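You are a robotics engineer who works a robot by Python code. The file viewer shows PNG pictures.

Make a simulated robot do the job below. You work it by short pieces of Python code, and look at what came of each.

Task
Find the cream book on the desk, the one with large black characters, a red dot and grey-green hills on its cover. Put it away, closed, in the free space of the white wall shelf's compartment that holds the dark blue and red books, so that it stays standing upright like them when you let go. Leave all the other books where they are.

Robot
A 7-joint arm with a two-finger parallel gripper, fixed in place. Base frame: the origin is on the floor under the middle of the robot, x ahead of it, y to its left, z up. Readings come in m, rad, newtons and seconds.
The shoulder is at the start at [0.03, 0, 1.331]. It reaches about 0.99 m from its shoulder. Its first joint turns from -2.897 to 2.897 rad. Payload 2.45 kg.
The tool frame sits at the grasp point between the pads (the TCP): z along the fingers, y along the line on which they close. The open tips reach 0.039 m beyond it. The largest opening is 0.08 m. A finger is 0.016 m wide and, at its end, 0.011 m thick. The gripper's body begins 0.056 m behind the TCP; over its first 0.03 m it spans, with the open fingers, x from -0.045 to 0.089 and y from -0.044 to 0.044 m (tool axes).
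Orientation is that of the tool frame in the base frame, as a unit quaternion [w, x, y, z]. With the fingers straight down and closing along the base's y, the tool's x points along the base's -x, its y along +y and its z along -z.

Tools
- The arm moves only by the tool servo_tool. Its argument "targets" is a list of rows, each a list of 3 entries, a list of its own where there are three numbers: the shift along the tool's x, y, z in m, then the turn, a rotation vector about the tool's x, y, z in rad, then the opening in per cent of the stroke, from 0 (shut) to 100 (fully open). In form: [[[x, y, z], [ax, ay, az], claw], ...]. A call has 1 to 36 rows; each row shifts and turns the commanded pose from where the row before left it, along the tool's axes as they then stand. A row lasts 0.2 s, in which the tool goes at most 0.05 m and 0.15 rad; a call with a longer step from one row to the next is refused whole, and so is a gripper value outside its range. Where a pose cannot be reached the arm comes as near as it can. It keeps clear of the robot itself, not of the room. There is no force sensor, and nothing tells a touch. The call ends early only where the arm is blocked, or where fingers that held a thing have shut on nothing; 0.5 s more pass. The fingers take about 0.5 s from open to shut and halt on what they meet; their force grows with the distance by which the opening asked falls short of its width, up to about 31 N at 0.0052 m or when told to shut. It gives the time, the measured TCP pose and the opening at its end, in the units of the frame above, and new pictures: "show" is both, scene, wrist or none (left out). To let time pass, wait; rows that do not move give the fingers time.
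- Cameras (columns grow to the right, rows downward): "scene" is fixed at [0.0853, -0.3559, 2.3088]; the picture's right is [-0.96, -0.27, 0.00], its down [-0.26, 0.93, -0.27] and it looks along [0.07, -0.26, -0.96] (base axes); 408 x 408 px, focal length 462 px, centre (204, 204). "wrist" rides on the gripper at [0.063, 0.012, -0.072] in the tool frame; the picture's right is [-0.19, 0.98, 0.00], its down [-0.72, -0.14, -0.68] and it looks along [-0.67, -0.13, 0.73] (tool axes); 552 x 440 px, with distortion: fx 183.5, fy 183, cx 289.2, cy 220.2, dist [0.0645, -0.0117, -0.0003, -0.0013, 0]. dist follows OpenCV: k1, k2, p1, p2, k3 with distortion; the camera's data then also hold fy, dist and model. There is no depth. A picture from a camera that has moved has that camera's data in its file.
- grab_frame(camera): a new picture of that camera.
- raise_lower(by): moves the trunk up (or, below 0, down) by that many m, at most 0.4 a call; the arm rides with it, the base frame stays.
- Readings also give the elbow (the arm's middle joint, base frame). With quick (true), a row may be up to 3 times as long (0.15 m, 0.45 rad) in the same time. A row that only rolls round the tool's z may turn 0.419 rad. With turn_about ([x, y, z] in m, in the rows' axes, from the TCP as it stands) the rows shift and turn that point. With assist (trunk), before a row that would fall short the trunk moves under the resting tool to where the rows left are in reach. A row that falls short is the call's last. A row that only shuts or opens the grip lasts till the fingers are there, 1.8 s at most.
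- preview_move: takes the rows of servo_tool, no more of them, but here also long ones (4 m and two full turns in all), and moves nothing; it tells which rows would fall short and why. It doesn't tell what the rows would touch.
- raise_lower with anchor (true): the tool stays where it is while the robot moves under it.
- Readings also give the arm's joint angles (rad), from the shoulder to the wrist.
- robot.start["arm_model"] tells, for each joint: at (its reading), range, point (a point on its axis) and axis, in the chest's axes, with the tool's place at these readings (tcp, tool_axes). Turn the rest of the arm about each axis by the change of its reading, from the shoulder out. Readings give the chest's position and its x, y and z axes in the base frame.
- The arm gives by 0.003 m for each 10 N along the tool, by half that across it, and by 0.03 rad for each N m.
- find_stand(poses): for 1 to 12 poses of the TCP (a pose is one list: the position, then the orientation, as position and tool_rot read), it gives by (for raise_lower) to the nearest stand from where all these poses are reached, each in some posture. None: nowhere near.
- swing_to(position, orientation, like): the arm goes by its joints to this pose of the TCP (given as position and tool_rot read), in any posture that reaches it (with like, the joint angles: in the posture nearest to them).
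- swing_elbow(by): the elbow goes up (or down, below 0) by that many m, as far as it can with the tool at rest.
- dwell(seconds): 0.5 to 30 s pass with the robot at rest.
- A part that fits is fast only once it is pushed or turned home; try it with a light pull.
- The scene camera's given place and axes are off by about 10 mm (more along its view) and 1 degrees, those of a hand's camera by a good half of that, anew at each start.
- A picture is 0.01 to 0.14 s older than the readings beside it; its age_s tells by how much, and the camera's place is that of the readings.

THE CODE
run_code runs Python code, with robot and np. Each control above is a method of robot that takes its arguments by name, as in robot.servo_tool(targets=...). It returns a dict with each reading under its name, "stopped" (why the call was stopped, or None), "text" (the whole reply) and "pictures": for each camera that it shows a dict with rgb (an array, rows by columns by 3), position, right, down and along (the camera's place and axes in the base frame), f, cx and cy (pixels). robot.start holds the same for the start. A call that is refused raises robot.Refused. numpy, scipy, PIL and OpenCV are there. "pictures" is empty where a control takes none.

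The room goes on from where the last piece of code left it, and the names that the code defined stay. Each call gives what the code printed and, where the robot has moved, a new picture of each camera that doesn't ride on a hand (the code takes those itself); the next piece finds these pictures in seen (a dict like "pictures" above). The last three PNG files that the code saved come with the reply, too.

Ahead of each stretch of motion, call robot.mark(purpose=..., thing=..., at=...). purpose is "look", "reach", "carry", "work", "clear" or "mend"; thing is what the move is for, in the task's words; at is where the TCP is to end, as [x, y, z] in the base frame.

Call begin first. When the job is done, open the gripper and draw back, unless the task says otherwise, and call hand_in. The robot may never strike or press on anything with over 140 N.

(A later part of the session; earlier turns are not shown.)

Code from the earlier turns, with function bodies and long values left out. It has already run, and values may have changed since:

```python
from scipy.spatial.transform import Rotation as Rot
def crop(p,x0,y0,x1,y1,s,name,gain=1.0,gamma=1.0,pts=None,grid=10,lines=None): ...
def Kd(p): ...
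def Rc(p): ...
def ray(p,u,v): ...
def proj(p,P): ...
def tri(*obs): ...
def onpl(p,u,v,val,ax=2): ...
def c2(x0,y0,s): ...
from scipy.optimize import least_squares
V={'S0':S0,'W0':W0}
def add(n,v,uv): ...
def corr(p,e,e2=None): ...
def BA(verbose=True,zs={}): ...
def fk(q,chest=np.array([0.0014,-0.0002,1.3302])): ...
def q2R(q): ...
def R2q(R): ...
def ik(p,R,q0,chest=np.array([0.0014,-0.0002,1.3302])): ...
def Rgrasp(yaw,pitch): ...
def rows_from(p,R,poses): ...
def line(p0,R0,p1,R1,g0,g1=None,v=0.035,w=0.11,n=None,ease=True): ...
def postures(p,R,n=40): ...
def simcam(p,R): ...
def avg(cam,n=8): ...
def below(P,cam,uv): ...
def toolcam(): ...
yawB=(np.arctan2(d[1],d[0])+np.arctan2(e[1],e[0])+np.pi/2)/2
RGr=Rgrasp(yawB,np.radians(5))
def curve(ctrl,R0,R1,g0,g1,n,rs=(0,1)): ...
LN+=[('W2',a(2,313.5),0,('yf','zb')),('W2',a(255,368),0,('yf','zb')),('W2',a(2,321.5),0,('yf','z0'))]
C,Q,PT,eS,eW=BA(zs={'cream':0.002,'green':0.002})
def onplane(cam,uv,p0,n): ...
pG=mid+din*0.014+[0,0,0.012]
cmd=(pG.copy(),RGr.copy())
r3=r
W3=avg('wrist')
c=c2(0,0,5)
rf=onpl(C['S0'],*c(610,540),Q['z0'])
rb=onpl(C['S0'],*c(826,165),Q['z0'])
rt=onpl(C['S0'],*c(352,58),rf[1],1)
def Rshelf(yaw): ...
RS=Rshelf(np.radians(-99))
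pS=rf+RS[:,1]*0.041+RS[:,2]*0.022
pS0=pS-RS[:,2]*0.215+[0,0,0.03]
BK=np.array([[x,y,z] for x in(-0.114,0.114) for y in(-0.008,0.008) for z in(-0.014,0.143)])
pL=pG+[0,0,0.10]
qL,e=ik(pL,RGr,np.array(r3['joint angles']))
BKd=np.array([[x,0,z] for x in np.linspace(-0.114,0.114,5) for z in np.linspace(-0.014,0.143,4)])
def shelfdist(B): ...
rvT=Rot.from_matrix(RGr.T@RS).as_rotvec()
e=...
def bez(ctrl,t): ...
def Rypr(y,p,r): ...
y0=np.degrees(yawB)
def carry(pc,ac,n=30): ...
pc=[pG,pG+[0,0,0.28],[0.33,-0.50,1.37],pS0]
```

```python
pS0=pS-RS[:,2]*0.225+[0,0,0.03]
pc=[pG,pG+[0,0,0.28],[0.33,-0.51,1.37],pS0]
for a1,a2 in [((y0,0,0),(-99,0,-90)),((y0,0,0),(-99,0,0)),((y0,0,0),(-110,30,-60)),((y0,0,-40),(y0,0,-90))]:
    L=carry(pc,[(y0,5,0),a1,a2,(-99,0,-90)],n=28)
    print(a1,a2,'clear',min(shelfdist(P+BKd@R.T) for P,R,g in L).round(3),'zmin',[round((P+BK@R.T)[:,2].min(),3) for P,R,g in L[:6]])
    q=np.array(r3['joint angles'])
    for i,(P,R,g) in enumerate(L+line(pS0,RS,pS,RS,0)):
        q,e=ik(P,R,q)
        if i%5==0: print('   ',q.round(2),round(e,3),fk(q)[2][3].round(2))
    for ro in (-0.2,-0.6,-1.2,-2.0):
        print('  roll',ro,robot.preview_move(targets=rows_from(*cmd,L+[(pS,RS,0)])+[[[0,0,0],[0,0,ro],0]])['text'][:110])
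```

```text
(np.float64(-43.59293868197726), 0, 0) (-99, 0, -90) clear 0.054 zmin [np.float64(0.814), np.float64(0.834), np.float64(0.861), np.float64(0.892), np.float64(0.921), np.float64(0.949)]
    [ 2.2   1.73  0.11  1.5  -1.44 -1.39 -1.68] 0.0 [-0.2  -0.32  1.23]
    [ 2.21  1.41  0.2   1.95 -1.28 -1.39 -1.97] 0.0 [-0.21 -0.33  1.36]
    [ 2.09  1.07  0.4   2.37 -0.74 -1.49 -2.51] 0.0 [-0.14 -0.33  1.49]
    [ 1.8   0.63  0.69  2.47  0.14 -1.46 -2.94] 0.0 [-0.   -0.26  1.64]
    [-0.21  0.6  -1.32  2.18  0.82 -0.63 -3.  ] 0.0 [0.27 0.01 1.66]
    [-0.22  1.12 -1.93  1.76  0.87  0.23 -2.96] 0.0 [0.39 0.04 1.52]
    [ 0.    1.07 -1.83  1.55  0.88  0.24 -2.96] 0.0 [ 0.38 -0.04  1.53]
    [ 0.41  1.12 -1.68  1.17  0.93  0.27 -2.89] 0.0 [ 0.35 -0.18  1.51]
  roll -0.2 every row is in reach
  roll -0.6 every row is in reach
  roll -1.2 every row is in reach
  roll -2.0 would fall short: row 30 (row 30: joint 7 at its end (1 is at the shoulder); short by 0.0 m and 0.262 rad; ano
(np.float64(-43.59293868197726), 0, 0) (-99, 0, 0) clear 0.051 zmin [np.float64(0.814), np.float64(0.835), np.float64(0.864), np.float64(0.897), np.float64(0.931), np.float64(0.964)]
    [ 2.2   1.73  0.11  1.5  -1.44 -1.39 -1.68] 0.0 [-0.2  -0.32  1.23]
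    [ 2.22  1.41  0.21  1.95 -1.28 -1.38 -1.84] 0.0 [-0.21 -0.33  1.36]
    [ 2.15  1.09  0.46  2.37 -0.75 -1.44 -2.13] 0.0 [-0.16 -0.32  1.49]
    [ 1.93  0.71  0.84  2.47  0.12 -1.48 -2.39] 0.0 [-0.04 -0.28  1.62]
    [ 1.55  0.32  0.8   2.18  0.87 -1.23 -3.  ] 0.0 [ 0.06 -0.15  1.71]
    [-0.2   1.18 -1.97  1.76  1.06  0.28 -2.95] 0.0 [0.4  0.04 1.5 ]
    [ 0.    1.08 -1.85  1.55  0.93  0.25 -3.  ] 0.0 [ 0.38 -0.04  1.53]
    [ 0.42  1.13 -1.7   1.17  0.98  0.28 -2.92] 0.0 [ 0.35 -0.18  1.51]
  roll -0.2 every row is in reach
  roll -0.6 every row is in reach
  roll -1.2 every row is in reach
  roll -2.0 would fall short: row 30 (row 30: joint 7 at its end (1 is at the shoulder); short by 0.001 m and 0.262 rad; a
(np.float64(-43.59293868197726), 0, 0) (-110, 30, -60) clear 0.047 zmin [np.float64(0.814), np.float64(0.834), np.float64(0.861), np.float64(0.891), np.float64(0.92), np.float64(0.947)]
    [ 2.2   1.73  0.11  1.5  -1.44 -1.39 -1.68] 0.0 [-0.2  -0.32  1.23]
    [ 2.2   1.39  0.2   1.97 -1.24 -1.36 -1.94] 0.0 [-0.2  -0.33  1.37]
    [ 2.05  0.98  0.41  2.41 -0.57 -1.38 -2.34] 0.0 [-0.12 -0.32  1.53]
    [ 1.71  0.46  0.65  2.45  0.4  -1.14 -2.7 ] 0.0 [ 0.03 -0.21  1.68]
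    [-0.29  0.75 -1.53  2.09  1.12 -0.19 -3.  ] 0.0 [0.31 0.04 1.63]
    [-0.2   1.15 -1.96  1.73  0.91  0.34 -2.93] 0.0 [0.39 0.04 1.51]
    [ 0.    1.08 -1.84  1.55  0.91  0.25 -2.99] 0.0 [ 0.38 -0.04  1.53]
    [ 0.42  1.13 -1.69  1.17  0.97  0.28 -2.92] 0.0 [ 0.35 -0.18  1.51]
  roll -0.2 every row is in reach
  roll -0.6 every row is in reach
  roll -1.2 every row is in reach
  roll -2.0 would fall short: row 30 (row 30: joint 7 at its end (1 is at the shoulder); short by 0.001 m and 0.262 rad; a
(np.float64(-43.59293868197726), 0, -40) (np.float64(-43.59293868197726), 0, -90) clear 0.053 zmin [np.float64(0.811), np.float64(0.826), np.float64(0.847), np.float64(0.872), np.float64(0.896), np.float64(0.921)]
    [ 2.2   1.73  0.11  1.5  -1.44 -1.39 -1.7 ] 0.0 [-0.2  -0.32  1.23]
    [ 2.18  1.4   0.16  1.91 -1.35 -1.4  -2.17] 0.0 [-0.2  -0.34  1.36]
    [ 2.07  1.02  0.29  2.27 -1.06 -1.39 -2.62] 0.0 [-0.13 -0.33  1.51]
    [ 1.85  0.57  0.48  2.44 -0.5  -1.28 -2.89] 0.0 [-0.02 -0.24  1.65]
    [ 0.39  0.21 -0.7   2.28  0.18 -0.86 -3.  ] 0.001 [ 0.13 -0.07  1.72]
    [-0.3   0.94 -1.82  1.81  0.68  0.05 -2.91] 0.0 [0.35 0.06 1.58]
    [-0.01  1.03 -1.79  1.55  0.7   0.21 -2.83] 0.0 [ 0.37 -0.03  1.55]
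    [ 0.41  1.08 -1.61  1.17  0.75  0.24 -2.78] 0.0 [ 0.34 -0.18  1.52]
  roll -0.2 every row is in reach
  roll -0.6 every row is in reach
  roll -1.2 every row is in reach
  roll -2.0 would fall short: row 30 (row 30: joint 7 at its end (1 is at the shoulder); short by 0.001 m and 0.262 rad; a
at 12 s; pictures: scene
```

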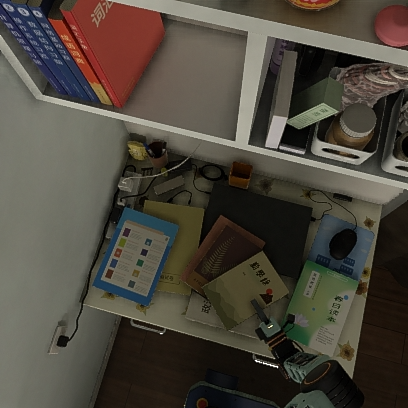

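```python
RS=Rshelf(np.radians(-98))
pS=rf+RS[:,1]*0.042+RS[:,2]*0.022;pS[2]=Q['z0']+0.114
pS0=pS-RS[:,2]*0.225+[0,0,0.03]
qG,_=ik(pG,RGr,np.array(r3['joint angles']))
qE,_=ik(pS0,RS,np.array([1.3,0.2,0.5,1.8,-1.9,1.0,-1.2]));print(qG,qE)
N=16
init=np.array([qG+(qE-qG)*t for t in np.linspace(0,1,N+1)])[1:-1]
def cost(x):
    Qs=np.vstack([qG,x.reshape(-1,7),qE]);F=[fk(q) for q in Qs];Ps=np.array([f[0] for f in F]);Rs=np.array([f[1] for f in F])
    r=[np.diff(Qs,1,0).ravel()*1.0,np.diff(Qs,2,0).ravel()*3,np.diff(Ps,2,0).ravel()*40,np.diff(Ps,1,0).ravel()*5,np.diff(Rs,1,0).ravel()*1.2,np.diff(Rs,2,0).ravel()*3]
    for i in range(1,N):
        B=Ps[i]+BKd@Rs[i].T
        r.append([40*max(0,0.07-shelfdist(B)),40*max(0,B[:,0].max()-0.42),40*max(0,min(0.81+0.05*i,0.98)-B[:,2].min()),5*max(0,Qs[i,3]-2.4),5*max(0,0.12-Qs[i,1])])
    r.append((Ps[1]-Ps[0])[:2]*30)
    return np.concatenate(r)
s=least_squares(cost,init.ravel(),max_nfev=40)
Qs=np.vstack([qG,s.x.reshape(-1,7),qE])
for q in Qs:
    P,R,pts=fk(q);B=P+BKd@R.T;print(q.round(2),P.round(3),'z',R[:,2].round(2),'x',R[:,0].round(2),'el',pts[3].round(2),round(shelfdist(B),3))
```

```text
[ 2.1962  1.7581  0.1094  1.4691 -1.4375 -1.3874 -1.671 ] [ 1.2242  0.1829  0.5558  1.712  -1.8318  1.0879 -1.2354]
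[ 2.2   1.76  0.11  1.47 -1.44 -1.39 -1.67] [-0.019 -0.49   0.824] z [ 0.72 -0.69 -0.09] x [-0.69 -0.72  0.  ] el [-0.19 -0.32  1.22] 0.629
[ 2.19  1.57  0.12  1.67 -1.45 -1.3  -1.68] [-0.009 -0.491  0.885] z [ 0.75 -0.64 -0.16] x [-0.65 -0.76 -0.01] el [-0.2  -0.33  1.29] 0.573
[ 2.17  1.39  0.14  1.85 -1.45 -1.21 -1.67] [ 0.007 -0.492  0.946] z [ 0.77 -0.59 -0.23] x [-0.61 -0.79 -0.01] el [-0.19 -0.34  1.37] 0.512
[ 2.14  1.2   0.17  1.99 -1.43 -1.09 -1.65] [ 0.027 -0.493  1.003] z [ 0.78 -0.54 -0.32] x [-0.57 -0.82  0.  ] el [-0.17 -0.34  1.44] 0.453
[ 2.09  1.01  0.21  2.11 -1.39 -0.95 -1.62] [ 0.05  -0.493  1.057] z [ 0.75 -0.5  -0.43] x [-0.54 -0.84  0.03] el [-0.14 -0.32  1.51] 0.397
[ 2.03  0.83  0.25  2.2  -1.35 -0.79 -1.57] [ 0.076 -0.492  1.107] z [ 0.7  -0.47 -0.54] x [-0.5  -0.86  0.09] el [-0.1  -0.29  1.58] 0.342
[ 1.96  0.64  0.3   2.26 -1.31 -0.62 -1.52] [ 0.104 -0.49   1.155] z [ 0.62 -0.45 -0.64] x [-0.47 -0.87  0.16] el [-0.06 -0.26  1.63] 0.291
[ 1.89  0.47  0.35  2.3  -1.27 -0.42 -1.45] [ 0.134 -0.486  1.201] z [ 0.51 -0.46 -0.72] x [-0.44 -0.87  0.24] el [-0.02 -0.21  1.67] 0.244
[ 1.8   0.33  0.41  2.3  -1.25 -0.22 -1.38] [ 0.164 -0.482  1.246] z [ 0.39 -0.5  -0.77] x [-0.41 -0.85  0.34] el [ 0.01 -0.16  1.7 ] 0.204
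[ 1.71  0.21  0.47  2.28 -1.24  0.01 -1.3 ] [ 0.194 -0.478  1.291] z [ 0.26 -0.56 -0.78] x [-0.37 -0.81  0.46] el [ 0.03 -0.12  1.72] 0.176
[ 1.61  0.14  0.52  2.24 -1.27  0.24 -1.23] [ 0.223 -0.473  1.337] z [ 0.13 -0.64 -0.75] x [-0.33 -0.75  0.58] el [ 0.05 -0.09  1.73] 0.145
[ 1.52  0.1   0.57  2.18 -1.31  0.47 -1.17] [ 0.25  -0.47   1.384] z [ 0.02 -0.73 -0.68] x [-0.28 -0.66  0.7 ] el [ 0.06 -0.07  1.73] 0.099
[ 1.44  0.08  0.6   2.11 -1.38  0.68 -1.13] [ 0.275 -0.469  1.434] z [-0.06 -0.82 -0.57] x [-0.23 -0.54  0.81] el [ 0.06 -0.06  1.73] 0.068
[ 1.37  0.09  0.61  2.04 -1.48  0.86 -1.12] [ 0.297 -0.473  1.486] z [-0.12 -0.89 -0.43] x [-0.17 -0.41  0.9 ] el [ 0.07 -0.06  1.73] 0.069
[ 1.31  0.11  0.6   1.95 -1.59  0.98 -1.13] [ 0.317 -0.482  1.541] z [-0.15 -0.95 -0.28] x [-0.11 -0.27  0.96] el [ 0.07 -0.07  1.73] 0.068
[ 1.26  0.14  0.58  1.84 -1.71  1.06 -1.17] [ 0.334 -0.498  1.596] z [-0.15 -0.98 -0.14] x [-0.05 -0.13  0.99] el [ 0.08 -0.08  1.73] 0.063
[ 1.22  0.18  0.56  1.71 -1.83  1.09 -1.24] [ 0.351 -0.521  1.652] z [-0.14 -0.99  0.  ] x [-0.  0.  1.] el [ 0.09 -0.09  1.72] 0.053
at 12 s; pictures: none, as the robot has not moved
```

```python
from scipy.interpolate import CubicSpline
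cs=CubicSpline(np.linspace(0,1,N+1),Qs)
n=30;wt=np.ones(n);wt[[0,-1]]=0.3;wt[[1,-2]]=0.6;wt[[2,-3]]=0.85
Lc=[(*fk(cs(t))[:2],0) for t in np.cumsum(wt)/wt.sum()]
Lc=[(P,Rot.from_matrix(R).as_matrix(),0) for P,R,g in Lc];Lc[-1]=(pS0,RS,0)
rowsC=rows_from(*cmd,Lc)
print(max(np.linalg.norm(r[0]) for r in rowsC),max(np.linalg.norm(r[1]) for r in rowsC))
full=rows_from(*cmd,Lc+[(pS,RS,0)])
print(robot.preview_move(targets=full)['text'])
for ro in (-1.5,-2.0,-2.5,3,4,5):
    print('  roll',ro,robot.preview_move(targets=full+[[[0,0,0],[0,0,ro/2],0]]*2)['text'][:130])
```

```text
0.03630319429968282 0.10104305191127227
every row is in reach
  roll -1.5 every row is in reach
  roll -2.0 every row is in reach
  roll -2.5 every row is in reach
  roll 3 every row is in reach
  roll 4 every row is in reach
  roll 5 every row is in reach
at 12 s; pictures: scene
```

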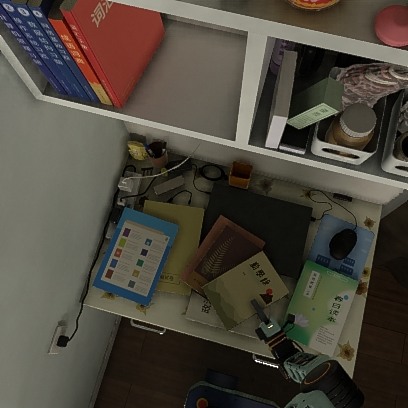

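```python
robot.mark(purpose='carry',thing='the cream book',at=[float(v) for v in pS])
r=robot.servo_tool(targets=rowsC);print(r['text']);r4=r;cmd=(pS0.copy(),RS.copy())
print(pS0,Rot.from_matrix(RS.T@q2R(r['tool_rot'])).as_rotvec())
W4=avg('wrist');S4=avg('scene')
crop(W4,0,0,552,330,2,'a.png',gain=1.2,gamma=0.8,grid=50)
Rm=q2R(r['tool_rot']);pm=np.array(r['position'])
crop(S4,0,0,280,340,4,'c.png',gain=1.4,gamma=0.8,pts=proj(C['S0'],pm+BK@Rm.T),grid=20)
```

```text
time_s: 19.3
position: [0.3512, -0.5207, 1.6537]
tool_rot: [-0.532, -0.465, 0.534, -0.464]
width: 0.0162
joint angles: [1.265, 0.187, 0.606, 1.709, -1.833, 1.093, -1.243]
elbow: [0.0819, -0.0949, 1.7226]
joints allow a turn about the tool's z of: [4.189, -1.745]
trunk travel left (down, up): [-0.359, 0.181]
chest position: [-0.0001, 0.0, 1.3309]
chest axes: [[1.0, 0.0001, -0.0003], [-0.0001, 1.0, 0.0003], [0.0003, -0.0003, 1.0]]
[ 0.3513 -0.521   1.6518] [ 0.0025 -0.0031  0.0008]
at 19 s; pictures: scene, a.png, c.png
```

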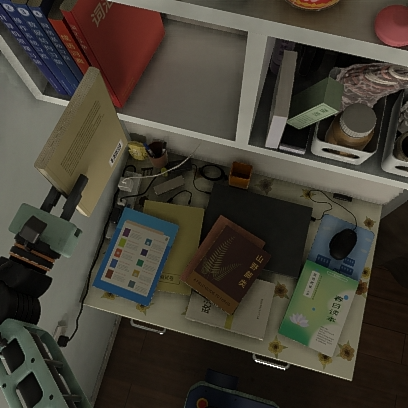

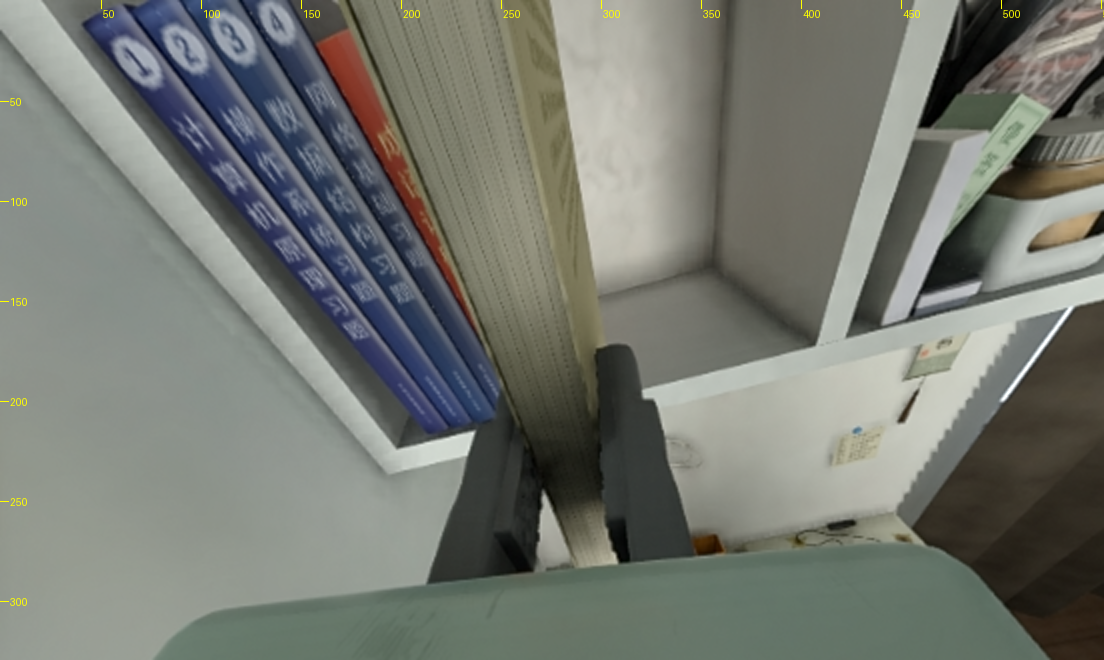

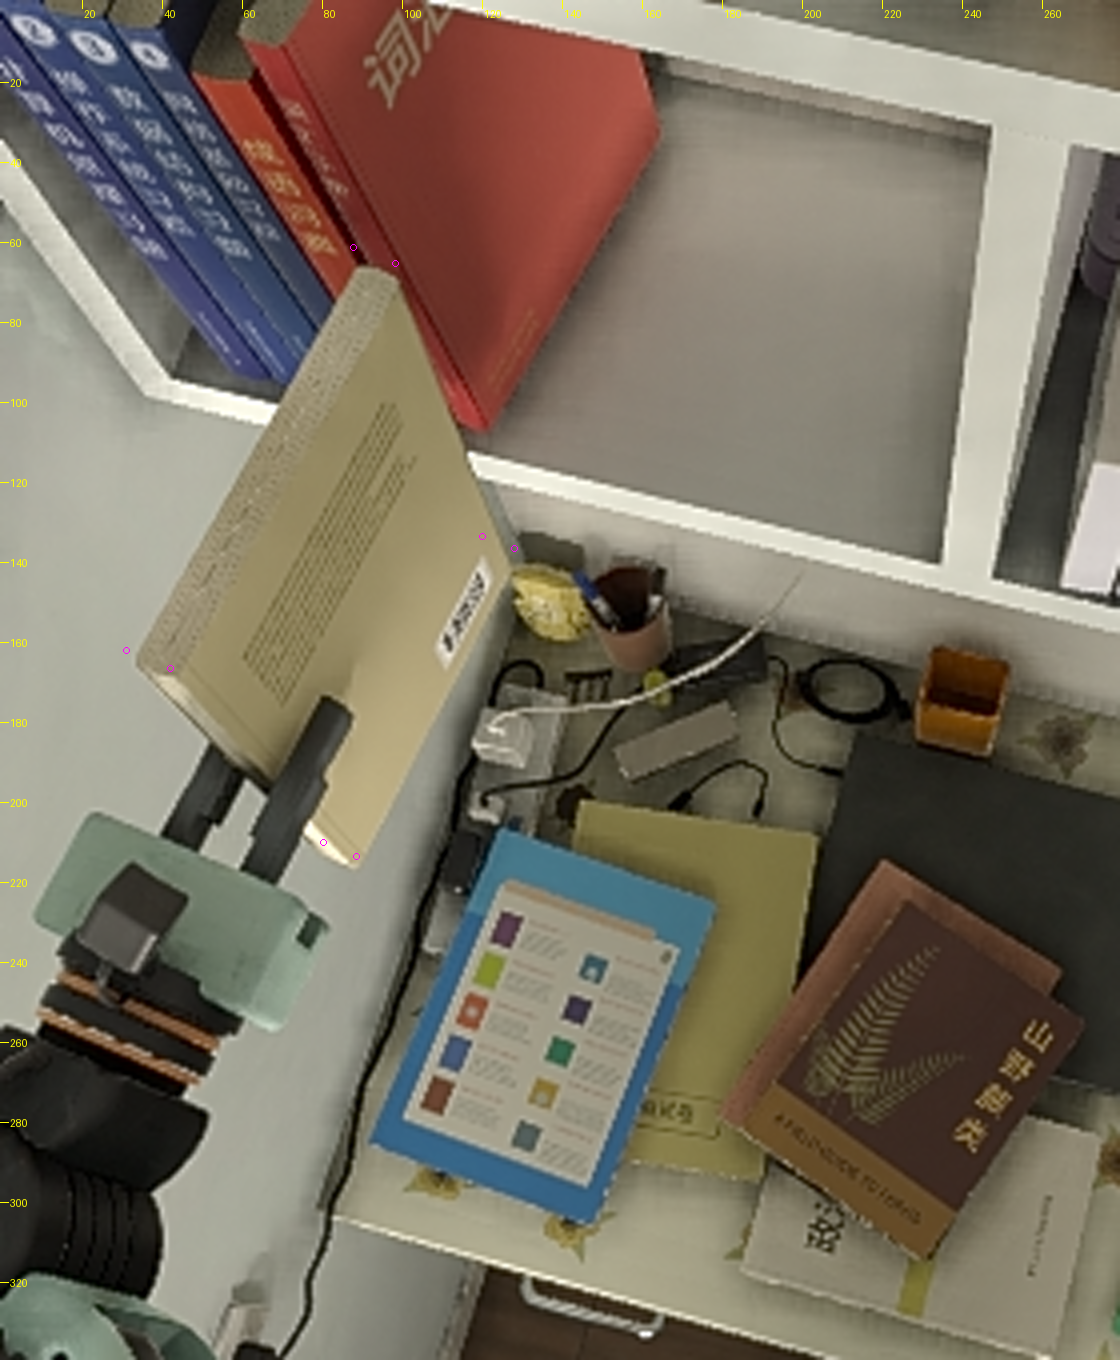

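```python
crop(W4,320,0,552,220,6,'a.png',gain=1.2,gamma=0.9)
crop(W4,20,0,270,250,5,'b.png',gain=1.2,gamma=0.9)
crop(S4,0,55,140,270,7,'c.png',gain=1.4,gamma=0.8)
```

```text
at 19 s; pictures: a.png, b.png, c.png
```

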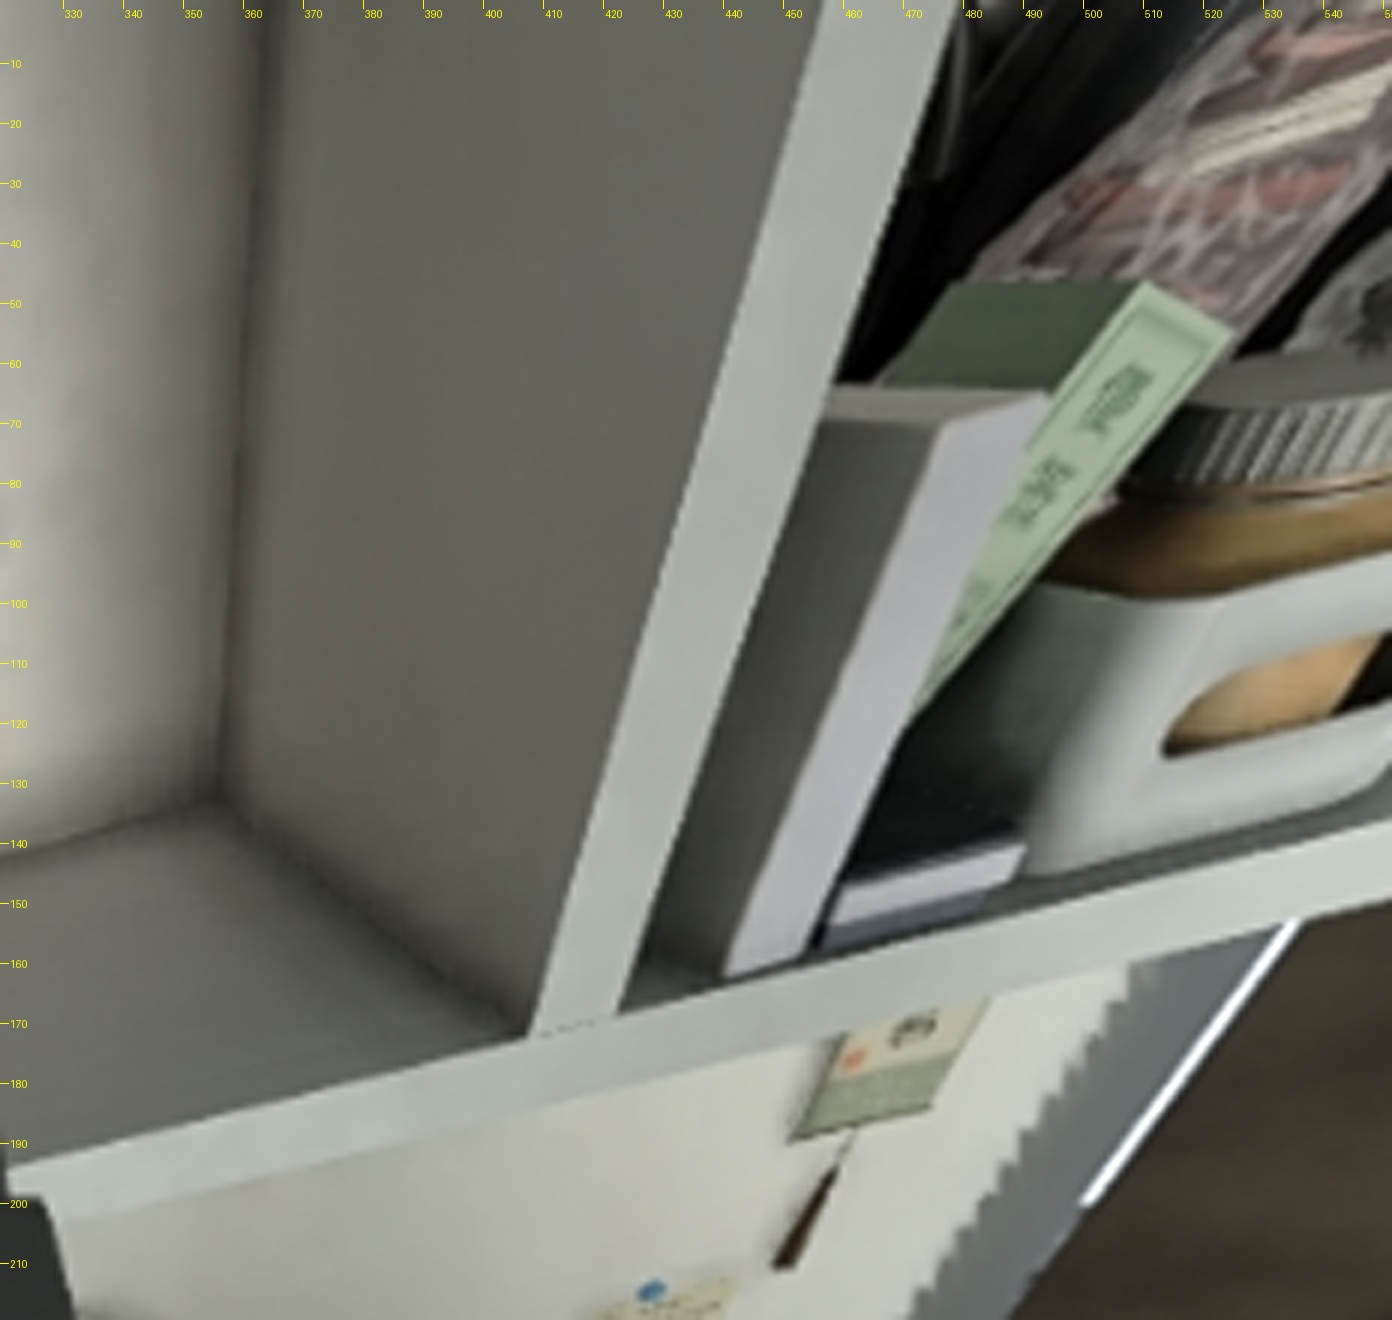

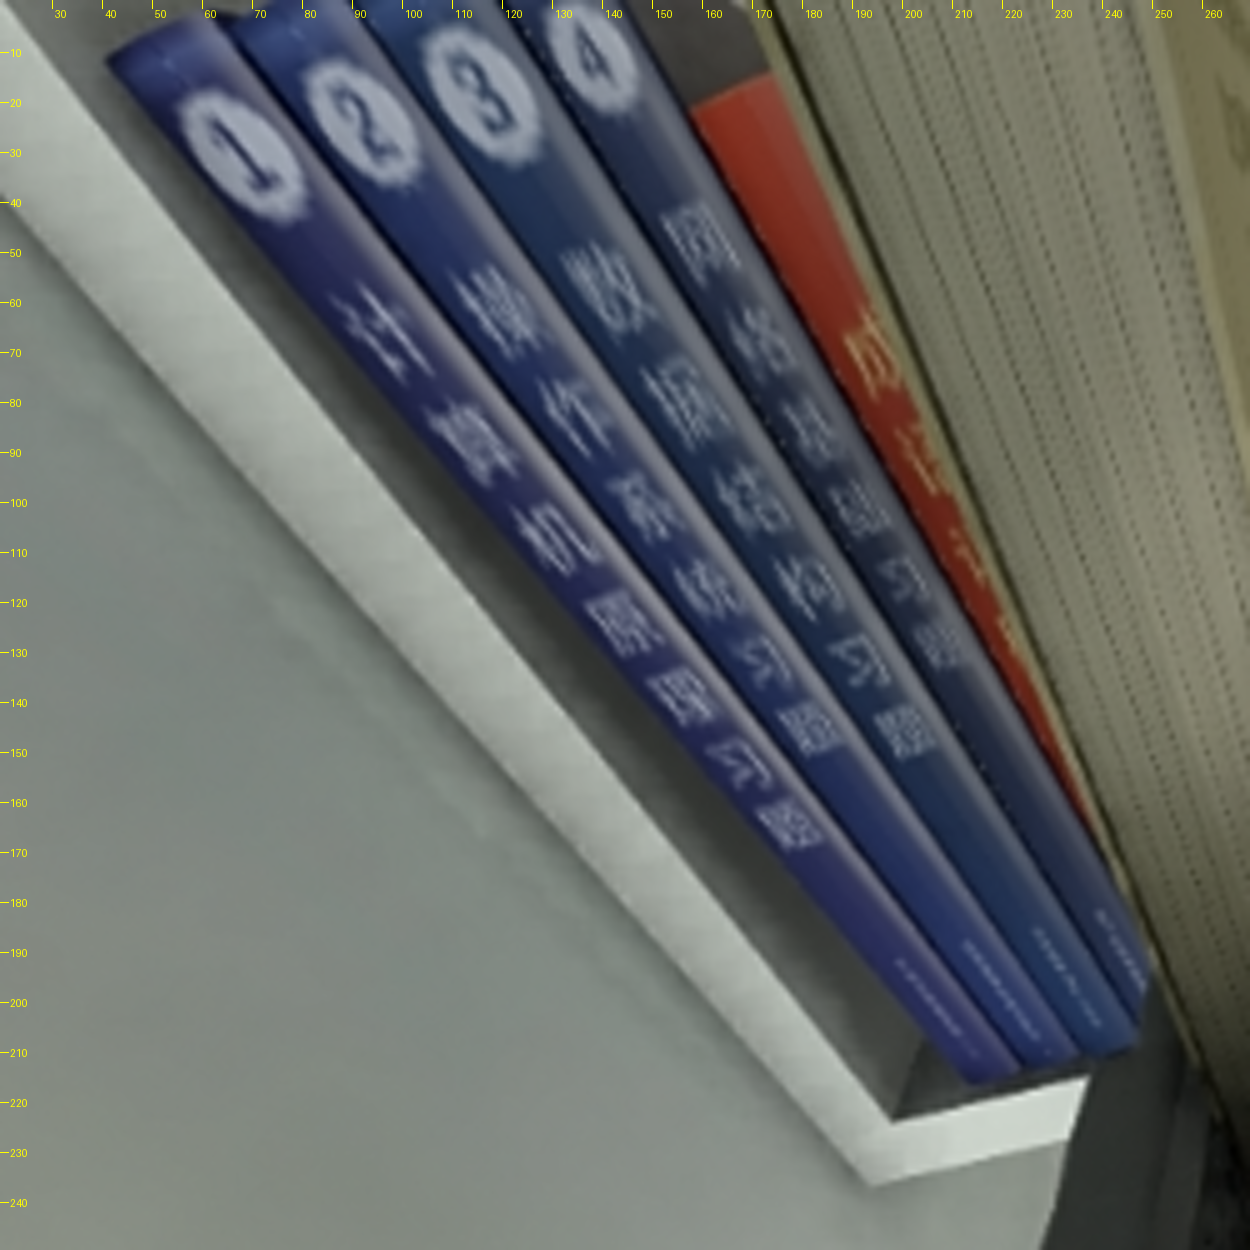

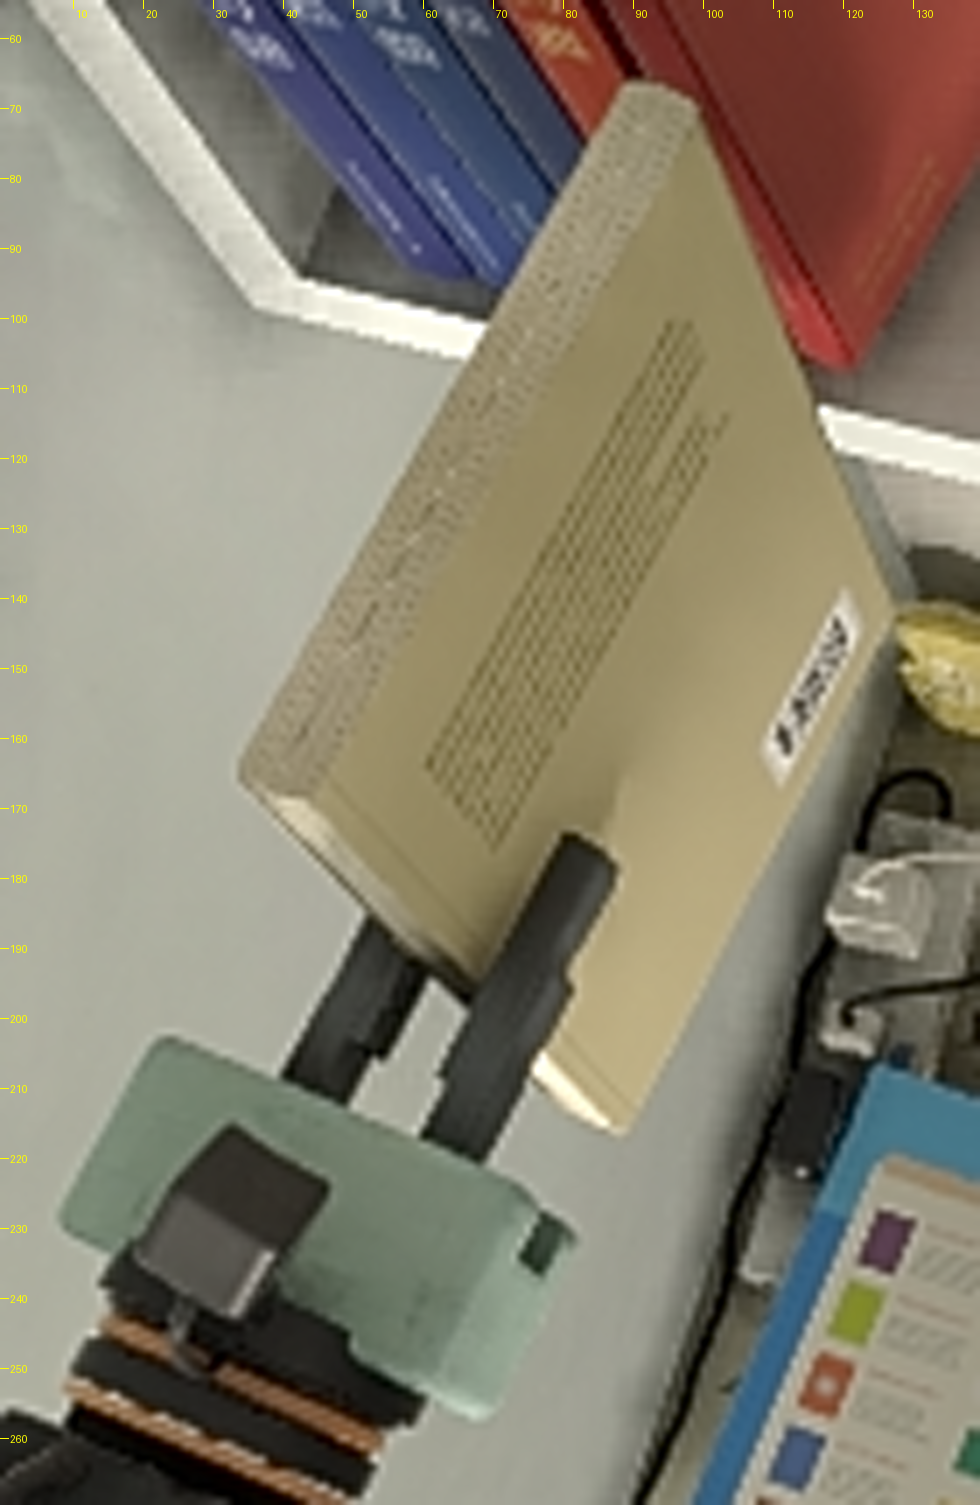

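```python
V['W4']=W4
a=c2(320,0,6);b=c2(20,0,5);c=c2(0,0,5);sa=c2(230,20,7);w=c2(0,50,4)
for k,uv in [('gb1',a(1144,281)),('gb2',a(1236,328)),('gb4',a(956,282))]: add(k,'W4',uv)
for k,u,v in [('n2',c(41,38),b(364,122)),('n3',c(117,59),b(483,95)),('n4',c(186,68),b(592,56)),('oTL',c(241,91),b(691,109)),
  ('cL',c(215,473),b(891,1121)),('cLo',c(182,494),b(874,1186)),('cD',c(1176,704),a(528,1037)),('cD2',sa(128,871),a(617,1014)),('wb1',sa(302,671),a(944,428)),('wb2',sa(403,681),a(1046,393)),('wb3',sa(247,886),a(724,978))]:
    add(k,'S0',u);add(k,'W4',v)
add('pin','W0',w(472,271));add('pin','W4',a(651,1291));add('seal','W0',w(206,243));add('seal','W4',a(853,1059))
add('cLo','W2',c2(0,0,2)(262,370))
LN+=[('W4',a(10,1168),0,('yf','z0')),('W4',a(528,1037),0,('yf','z0')),('W4',a(1388,820),0,('yf','z0')),('W4',b(891,1121),0,('yf','z0')),('W4',b(1088,1075),0,('yf','z0')),
('W4',b(874,1186),0,('yf','zb')),('W4',a(1388,897),0,('yf','zb')),('W4',a(528,1037),2,('xd','yf')),('W4',a(822,3),2,('xd','yf')),('W4',a(617,1014),2,('xd2','yf')),('W4',a(954,3),2,('xd2','yf')),
('W4',b(891,1121),2,('xl','yf')),('W4',b(12,3),2,('xl','yf'))]
C,Q,PT,eS,eW=BA(zs={'cream':0.001,'green':0.002})
for n in ['TL','TR','BR','BL','cL','cD','n4','oTL']: print(n,PT[n])
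for u,v in [('TL','TR'),('TR','BR'),('BR','BL'),('BL','TL')]: print(u,v,np.linalg.norm(PT[u]-PT[v]))
print('book in tool at grasp');p3=np.array(r3['position']);R3=q2R(r3['tool_rot'])
for n in ['TL','TR','BR','BL']: print(n,R3.T@(PT[n]-p3))
s4=c2(0,55,7)
print('now')
for n,uv,y in [('top spine',s4(697,102),0.0085),('top fore',s4(305,802),0.0085),('top fore front',s4(237,772),-0.0085),('bot fore',s4(624,1137),0.0085),('bot spine',s4(900,610),0.0085),('finger tip',s4(564,829),0.0081)]:
    P=onplane(C['S0'],uv,pm+Rm[:,1]*y,Rm[:,1]);print(n,Rm.T@(P-pm))
TC=toolcam()
def edge(img,row,x0,x1):
    g=img[row-1:row+2,x0:x1].mean((0,2));d=np.abs(np.diff(g));i=d.argmax();return round(x0+0.5+(d[i-1:i+2]@np.arange(i-1,i+2))/d[i-1:i+2].sum(),2)
im=np.concatenate([W3['rgb'][:300,150:360]*2,W4['rgb'][:300,150:360]*1.2],1)
crop({'rgb':im},0,0,420,300,3,'a.png',gamma=0.8,grid=30)
```

```text
S0 rms 0.26 [('lid', array([ 1.1, -0.4]))]
W0 rms 0.27 [('flB', array([-0. ,  1.1]))]
W1 rms 0.19 []
W2 rms 0.1 []
W4 rms 0.14 []
lines [-0.   0.5  0.1 -0.  -0.  -0.3 -0.3 -0.6 -0.1  0.2 -0.7 -0.1 -0.   0.2  0.   0.1  0.1  0.2 -0.2 -0.1  0.1 -0.3 -0.2  0.2  0.1 -0.4 -0.3  0.3 -0.2 -0.   0.
  0.4 -0.1  0.3 -0.4  0.1  0.2 -0.1 -0.2  0.  -0.1 -0.4 -0.1  0.1  0.1  0.3  0.1 -0.1  0.3  0.1 -0.   0.3 -0.3 -0.1  0.2]
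scene [ 0.0006 -0.0053 -0.0008  0.0127 -0.0163  0.008 ] wrist [ 0.004   0.0046 -0.0045 -0.0037 -0.002   0.0013] sd [0.0014 0.0012 0.0021 0.0014 0.0016 0.0019]
{'yaw': (-0.0006, 0.0022), 'yf': (-0.7144, 0.0014), 'z0': (1.5104, 0.0015), 'zb': (1.4827, 0.0016), 'z1': (1.8338, 0.0018), 'xd': (0.1376, 0.002), 'xd2': (0.1133, 0.0021), 'xl': (0.525, 0.0022), 'yb': (-0.9416, 0.002), 'yd': (-0.3521, 0.0015), 'xr': (-0.3697, 0.0031), 'desk': (0.7471, 0.0023), 'blue': (0.7904, 0.0017), 'green': (0.7608, 0.0025), 'cream': (0.8211, 0.0015)}
TL [ 0.0046 -0.671   0.8206]
TR [-0.1083 -0.5611  0.8214]
BR [ 0.0499 -0.3971  0.8212]
BL [ 0.1643 -0.5046  0.8209]
cL [ 0.5238 -0.7138  1.5119]
cD [ 0.1374 -0.7145  1.5113]
n4 [ 0.4435 -0.725   1.7572]
oTL [ 0.4312 -0.7271  1.7488]
TL TR 0.1575433818752068
TR BR 0.22796017612455136
BR BL 0.1569199833652268
BL TL 0.23063589129982878
book in tool at grasp
TL [ 0.1148 -0.0066  0.1423]
TR [ 0.1137  0.0048 -0.0149]
BR [-0.1142  0.0047 -0.0143]
BL [-0.1159 -0.0071  0.1422]
now
top spine [0.1121 0.0085 0.1384]
top fore [ 0.1133  0.0085 -0.0181]
top fore front [ 0.1081 -0.0085 -0.0167]
bot fore [-0.1161  0.0085 -0.0206]
bot spine [-0.1207  0.0085  0.1354]
finger tip [0.0044 0.0081 0.0194]
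at 19 s; pictures: a.png
```

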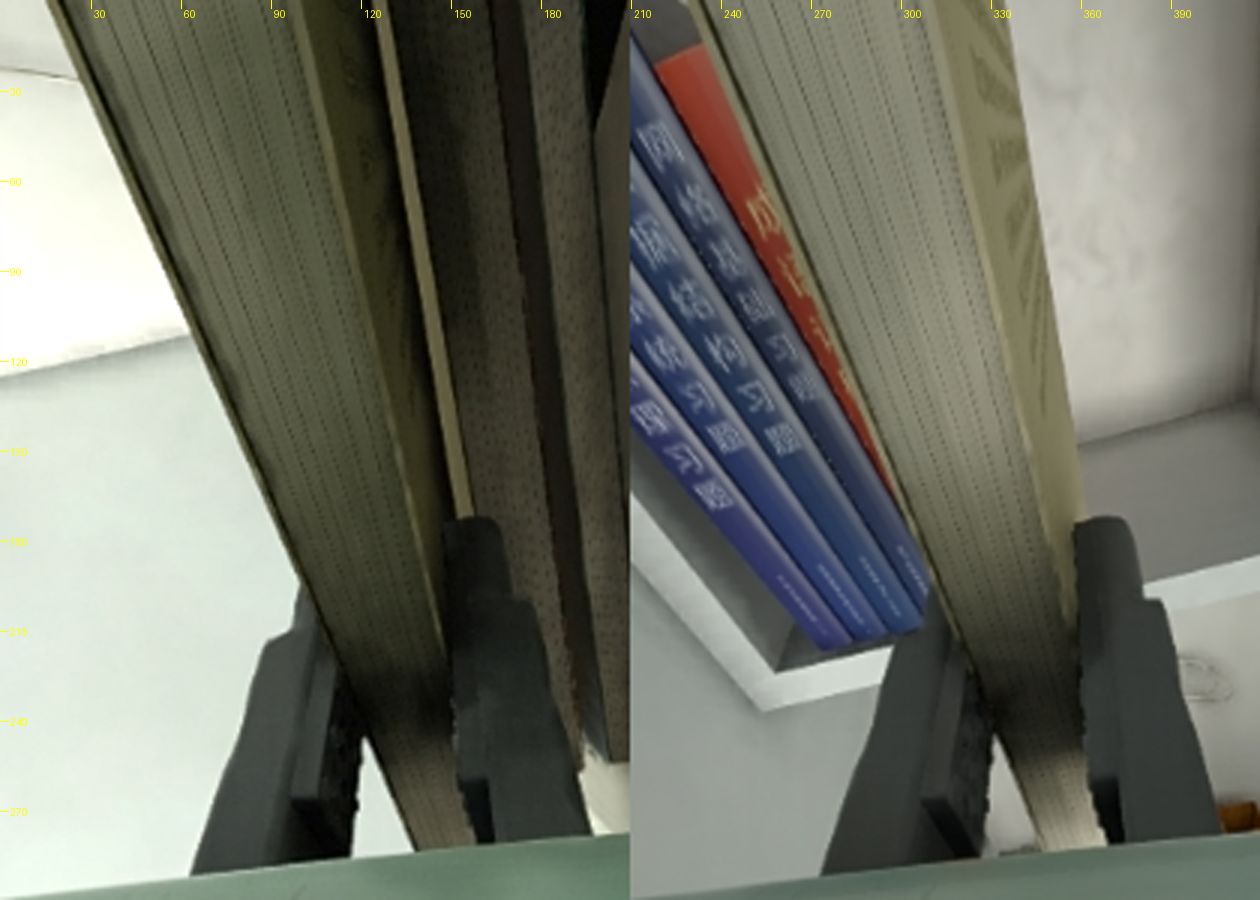

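```python
from scipy.ndimage import map_coordinates,gaussian_filter1d
def snap(p,u0,u1,n=12,half=2.5):
    u0=np.array(u0,float);u1=np.array(u1,float);d=(u1-u0)/np.linalg.norm(u1-u0);nn=np.array([-d[1],d[0]]);out=[]
    ss=np.arange(-half,half+.01,0.1)
    for t in np.linspace(0,1,n):
        c_=u0+(u1-u0)*t;prof=0
        for k in(-1,0,1):
            P=c_+d*k+ss[:,None]*nn
            prof=prof+np.stack([map_coordinates(p['rgb'][...,ch].astype(float),[P[:,1],P[:,0]],order=3,mode='nearest') for ch in range(3)],1)
        g=np.linalg.norm(gaussian_filter1d(prof,3,axis=0,order=1,mode='nearest'),axis=1);out.append(c_+ss[g.argmax()]*nn)
    return np.array(out)
H=0.229;Wd=0.157;Th=0.0168
def fitbook(edges,p,R,x0=np.zeros(6),prior=(0.01,0.0007,0.01,0.01,0.1,0.01),quiet=False):
    c0=np.array([0,0,0.06])
    def pose(x): return p+R@(c0+x[:3]),R@Rot.from_rotvec(x[3:]).as_matrix()
    rs=[[ray(cam,*uv)[1] for uv in pts] for cam,pts,_,_ in edges]
    def f(x,det=False):
        P,RR=pose(x);r=[x/np.array(prior)]
        for (cam,pts,pt,ax),ds in zip(edges,rs):
            n=np.cross(P+RR@(np.array(pt)*[H/2,Th/2,Wd/2])-cam['position'],RR[:,ax]);n/=np.linalg.norm(n)
            e=np.array(ds)@n*cam['f'];r.append(e/(0.3 if cam['f']>300 else 1.0)/np.sqrt(len(e)/3))
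            if det: print(pt,ax,e.round(1))
        return np.concatenate(r)
    s=least_squares(f,x0,loss='soft_l1',x_scale=prior)
    if not quiet: f(s.x,True)
    print('fit',s.x,'sd',np.sqrt(np.diag(np.linalg.inv(s.jac.T@s.jac))));return pose(s.x)
SC=C['S0'];WC=C['W4']
E=[(SC,snap(S4,s4(255,738),s4(610,110)),(1,-1,0),2),(SC,snap(S4,s4(705,125),s4(812,395)),(0,1,0.98),0),(SC,snap(S4,s4(640,1108),s4(885,640)),(-1,1,0),2),(SC,snap(S4,s4(250,793),s4(360,908),6),(0,-1,-1),0),
(SC,np.array([s4(624,1137),s4(305,802)]),(0,1,-1),0)]
Pb,Rb=fitbook(E,pm,Rm)
E2=E+[(WC,snap(W4,(278,8),(299,160)),(0,1,0.98),0),(WC,snap(W4,(180,25),(235,158),half=4),(0,-1,-1),0),(WC,snap(W4,(274,250),(285,277),4),(0,-1,-1),0)]
Pb,Rb=fitbook(E2,pm,Rm)
CB=np.array([[x,y,z] for x in(-H/2,H/2) for y in(-Th/2,Th/2) for z in(-Wd/2,Wd/2)])
print(Pb+CB@Rb.T)
rf=onpl(SC,*c(610,540),1.511);rb=onpl(SC,*c(826,165),1.511);print(rf,rb)
print(snap(W3,(178,25),(235,158),half=4)[:,0],snap(W4,(180,25),(235,158),half=4)[:,0],snap(W3,(274,250),(285,277),4),snap(W4,(274,250),(285,277),4))
```

```text
(1, -1, 0) 2 [-0.   0.   0.   0.1  0.1  0.   0.   0.1 -0.  -0.1 -0.  -0. ]
(0, 1, 0.98) 0 [ 0.  -0.   0.2  0.2  0.  -0.2 -0.2 -0.2 -0.1 -0.2  0.1 -0.1]
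(-1, 1, 0) 2 [-0.  -0.1  0.   0.1 -0.1 -0.2  0.1  0.1  0.1 -0.1 -0.   0.1]
(0, -1, -1) 0 [-0.   0.9  1.  -0.   0.  -0.1]
(0, 1, -1) 0 [ 0.  -0.2]
fit [-0.0055 -0.0002 -0.0007  0.0012 -0.0115  0.0018] sd [0.0014 0.0006 0.0004 0.0037 0.0028 0.0022]
(1, -1, 0) 2 [-0.3 -0.2 -0.2 -0.1 -0.  -0.   0.   0.1  0.1  0.1  0.2  0.2]
(0, 1, 0.98) 0 [-0.1 -0.1  0.1  0.1  0.  -0.2 -0.2 -0.2 -0.1 -0.2  0.1 -0. ]
(-1, 1, 0) 2 [-0.2 -0.2 -0.   0.  -0.2 -0.2  0.1  0.2  0.3  0.1  0.2  0.3]
(0, -1, -1) 0 [-0.1  0.9  0.9 -0.   0.  -0.1]
(0, 1, -1) 0 [ 0.  -0.4]
(0, 1, 0.98) 0 [-0.3 -0.5 -0.4 -0.5 -0.4 -0.2 -0.2 -0.2 -0.3 -0.3  0.8 -3.1]
(0, -1, -1) 0 [ 0.6  0.5  0.6  0.6  0.8  0.6  0.6  0.6  0.7  0.6 -1.5  0.6]
(0, -1, -1) 0 [-0.3 -0.2 -0.1 -0.3]
fit [-0.0036  0.0007 -0.0011  0.0072 -0.0122  0.0038] sd [0.0007 0.0003 0.0003 0.0025 0.003  0.002 ]
[[ 0.3618 -0.5005  1.5367]
 [ 0.3414 -0.6562  1.5343]
 [ 0.3451 -0.4983  1.5366]
 [ 0.3248 -0.654   1.5342]
 [ 0.3602 -0.5038  1.7656]
 [ 0.3399 -0.6595  1.7632]
 [ 0.3436 -0.5016  1.7656]
 [ 0.3232 -0.6573  1.7632]]
[ 0.3652 -0.7261  1.511 ] [ 0.3327 -0.9085  1.511 ]
[175.886  181.3435 186.6173 191.891  197.2566 202.5304 207.7122 213.0778 218.3516 223.7172 228.8071 233.9889] [182.4027 187.2178 192.4027 197.4027 202.5875 207.4027 212.4027 217.4027 222.4027 227.3103 230.0924 237.2178] [[273.6296 250.1509]
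 [277.3888 259.1132]
 [281.2407 268.0377]
 [284.9074 277.0377]] [[273.9074 250.0377]
 [277.5741 259.0377]
 [281.3333 268.    ]
 [284.7222 277.1132]]
at 19 s; pictures: none, as the robot has not moved
```

```python
RS2=Rshelf(np.radians(-99))
pS=rf+RS2[:,1]*0.037+RS2[:,2]*0.026;pS[2]=1.511+0.1165
RS2=RS2@Rot.from_rotvec([0,0.015,-0.002]).as_matrix()
print(RS2,pS)
pH=pS+[0,0,0.008]
L=curve([pS0,np.r_[(pH-RS2[:,2]*0.17)[:2],pS0[2]],np.r_[(pH-RS2[:,2]*0.04)[:2],pH[2]+0.01],pH],RS,RS2,0,0,12,rs=(0,0.4))
rows=rows_from(*cmd,L)
robot.mark(purpose='carry',thing='the cream book',at=[float(v) for v in pS])
r=robot.servo_tool(targets=rows);print(r['text']);r5=r;cmd=(pH.copy(),RS2.copy())
W5=avg('wrist');S5=avg('scene')
Rm5=q2R(r['tool_rot']);pm5=np.array(r['position']);print(Rm5)
CBt=(Pb+CB@Rb.T-pm)@Rm
crop(W5,0,0,552,330,2,'a.png',gain=1.2,gamma=0.8,grid=50)
crop(S5,60,0,210,170,7,'c.png',gain=1.4,gamma=0.8,pts=proj(SC,pm5+CBt@Rm5.T),grid=10)
```

```text
[[ 0.0043 -0.9877 -0.1564]
 [ 0.0145  0.1564 -0.9876]
 [ 0.9999  0.002   0.015 ]] [ 0.3246 -0.746   1.6275]
time_s: 22.8
position: [0.3231, -0.7469, 1.6353]
tool_rot: [0.543, 0.457, -0.532, 0.462]
width: 0.0162
joint angles: [1.314, 0.63, 0.508, 1.122, -1.979, 0.876, -1.415]
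elbow: [0.1157, -0.2534, 1.6364]
joints allow a turn about the tool's z of: [4.887, -1.571]
trunk travel left (down, up): [-0.359, 0.181]
chest position: [0.0015, 0.0005, 1.3299]
chest axes: [[1.0, 0.0001, -0.0004], [-0.0001, 1.0, 0.0006], [0.0004, -0.0006, 1.0]]
[[ 0.0072 -0.9878 -0.1555]
 [ 0.0155  0.1556 -0.9877]
 [ 0.9999  0.0047  0.0164]]
at 23 s; pictures: scene, a.png, c.png
```

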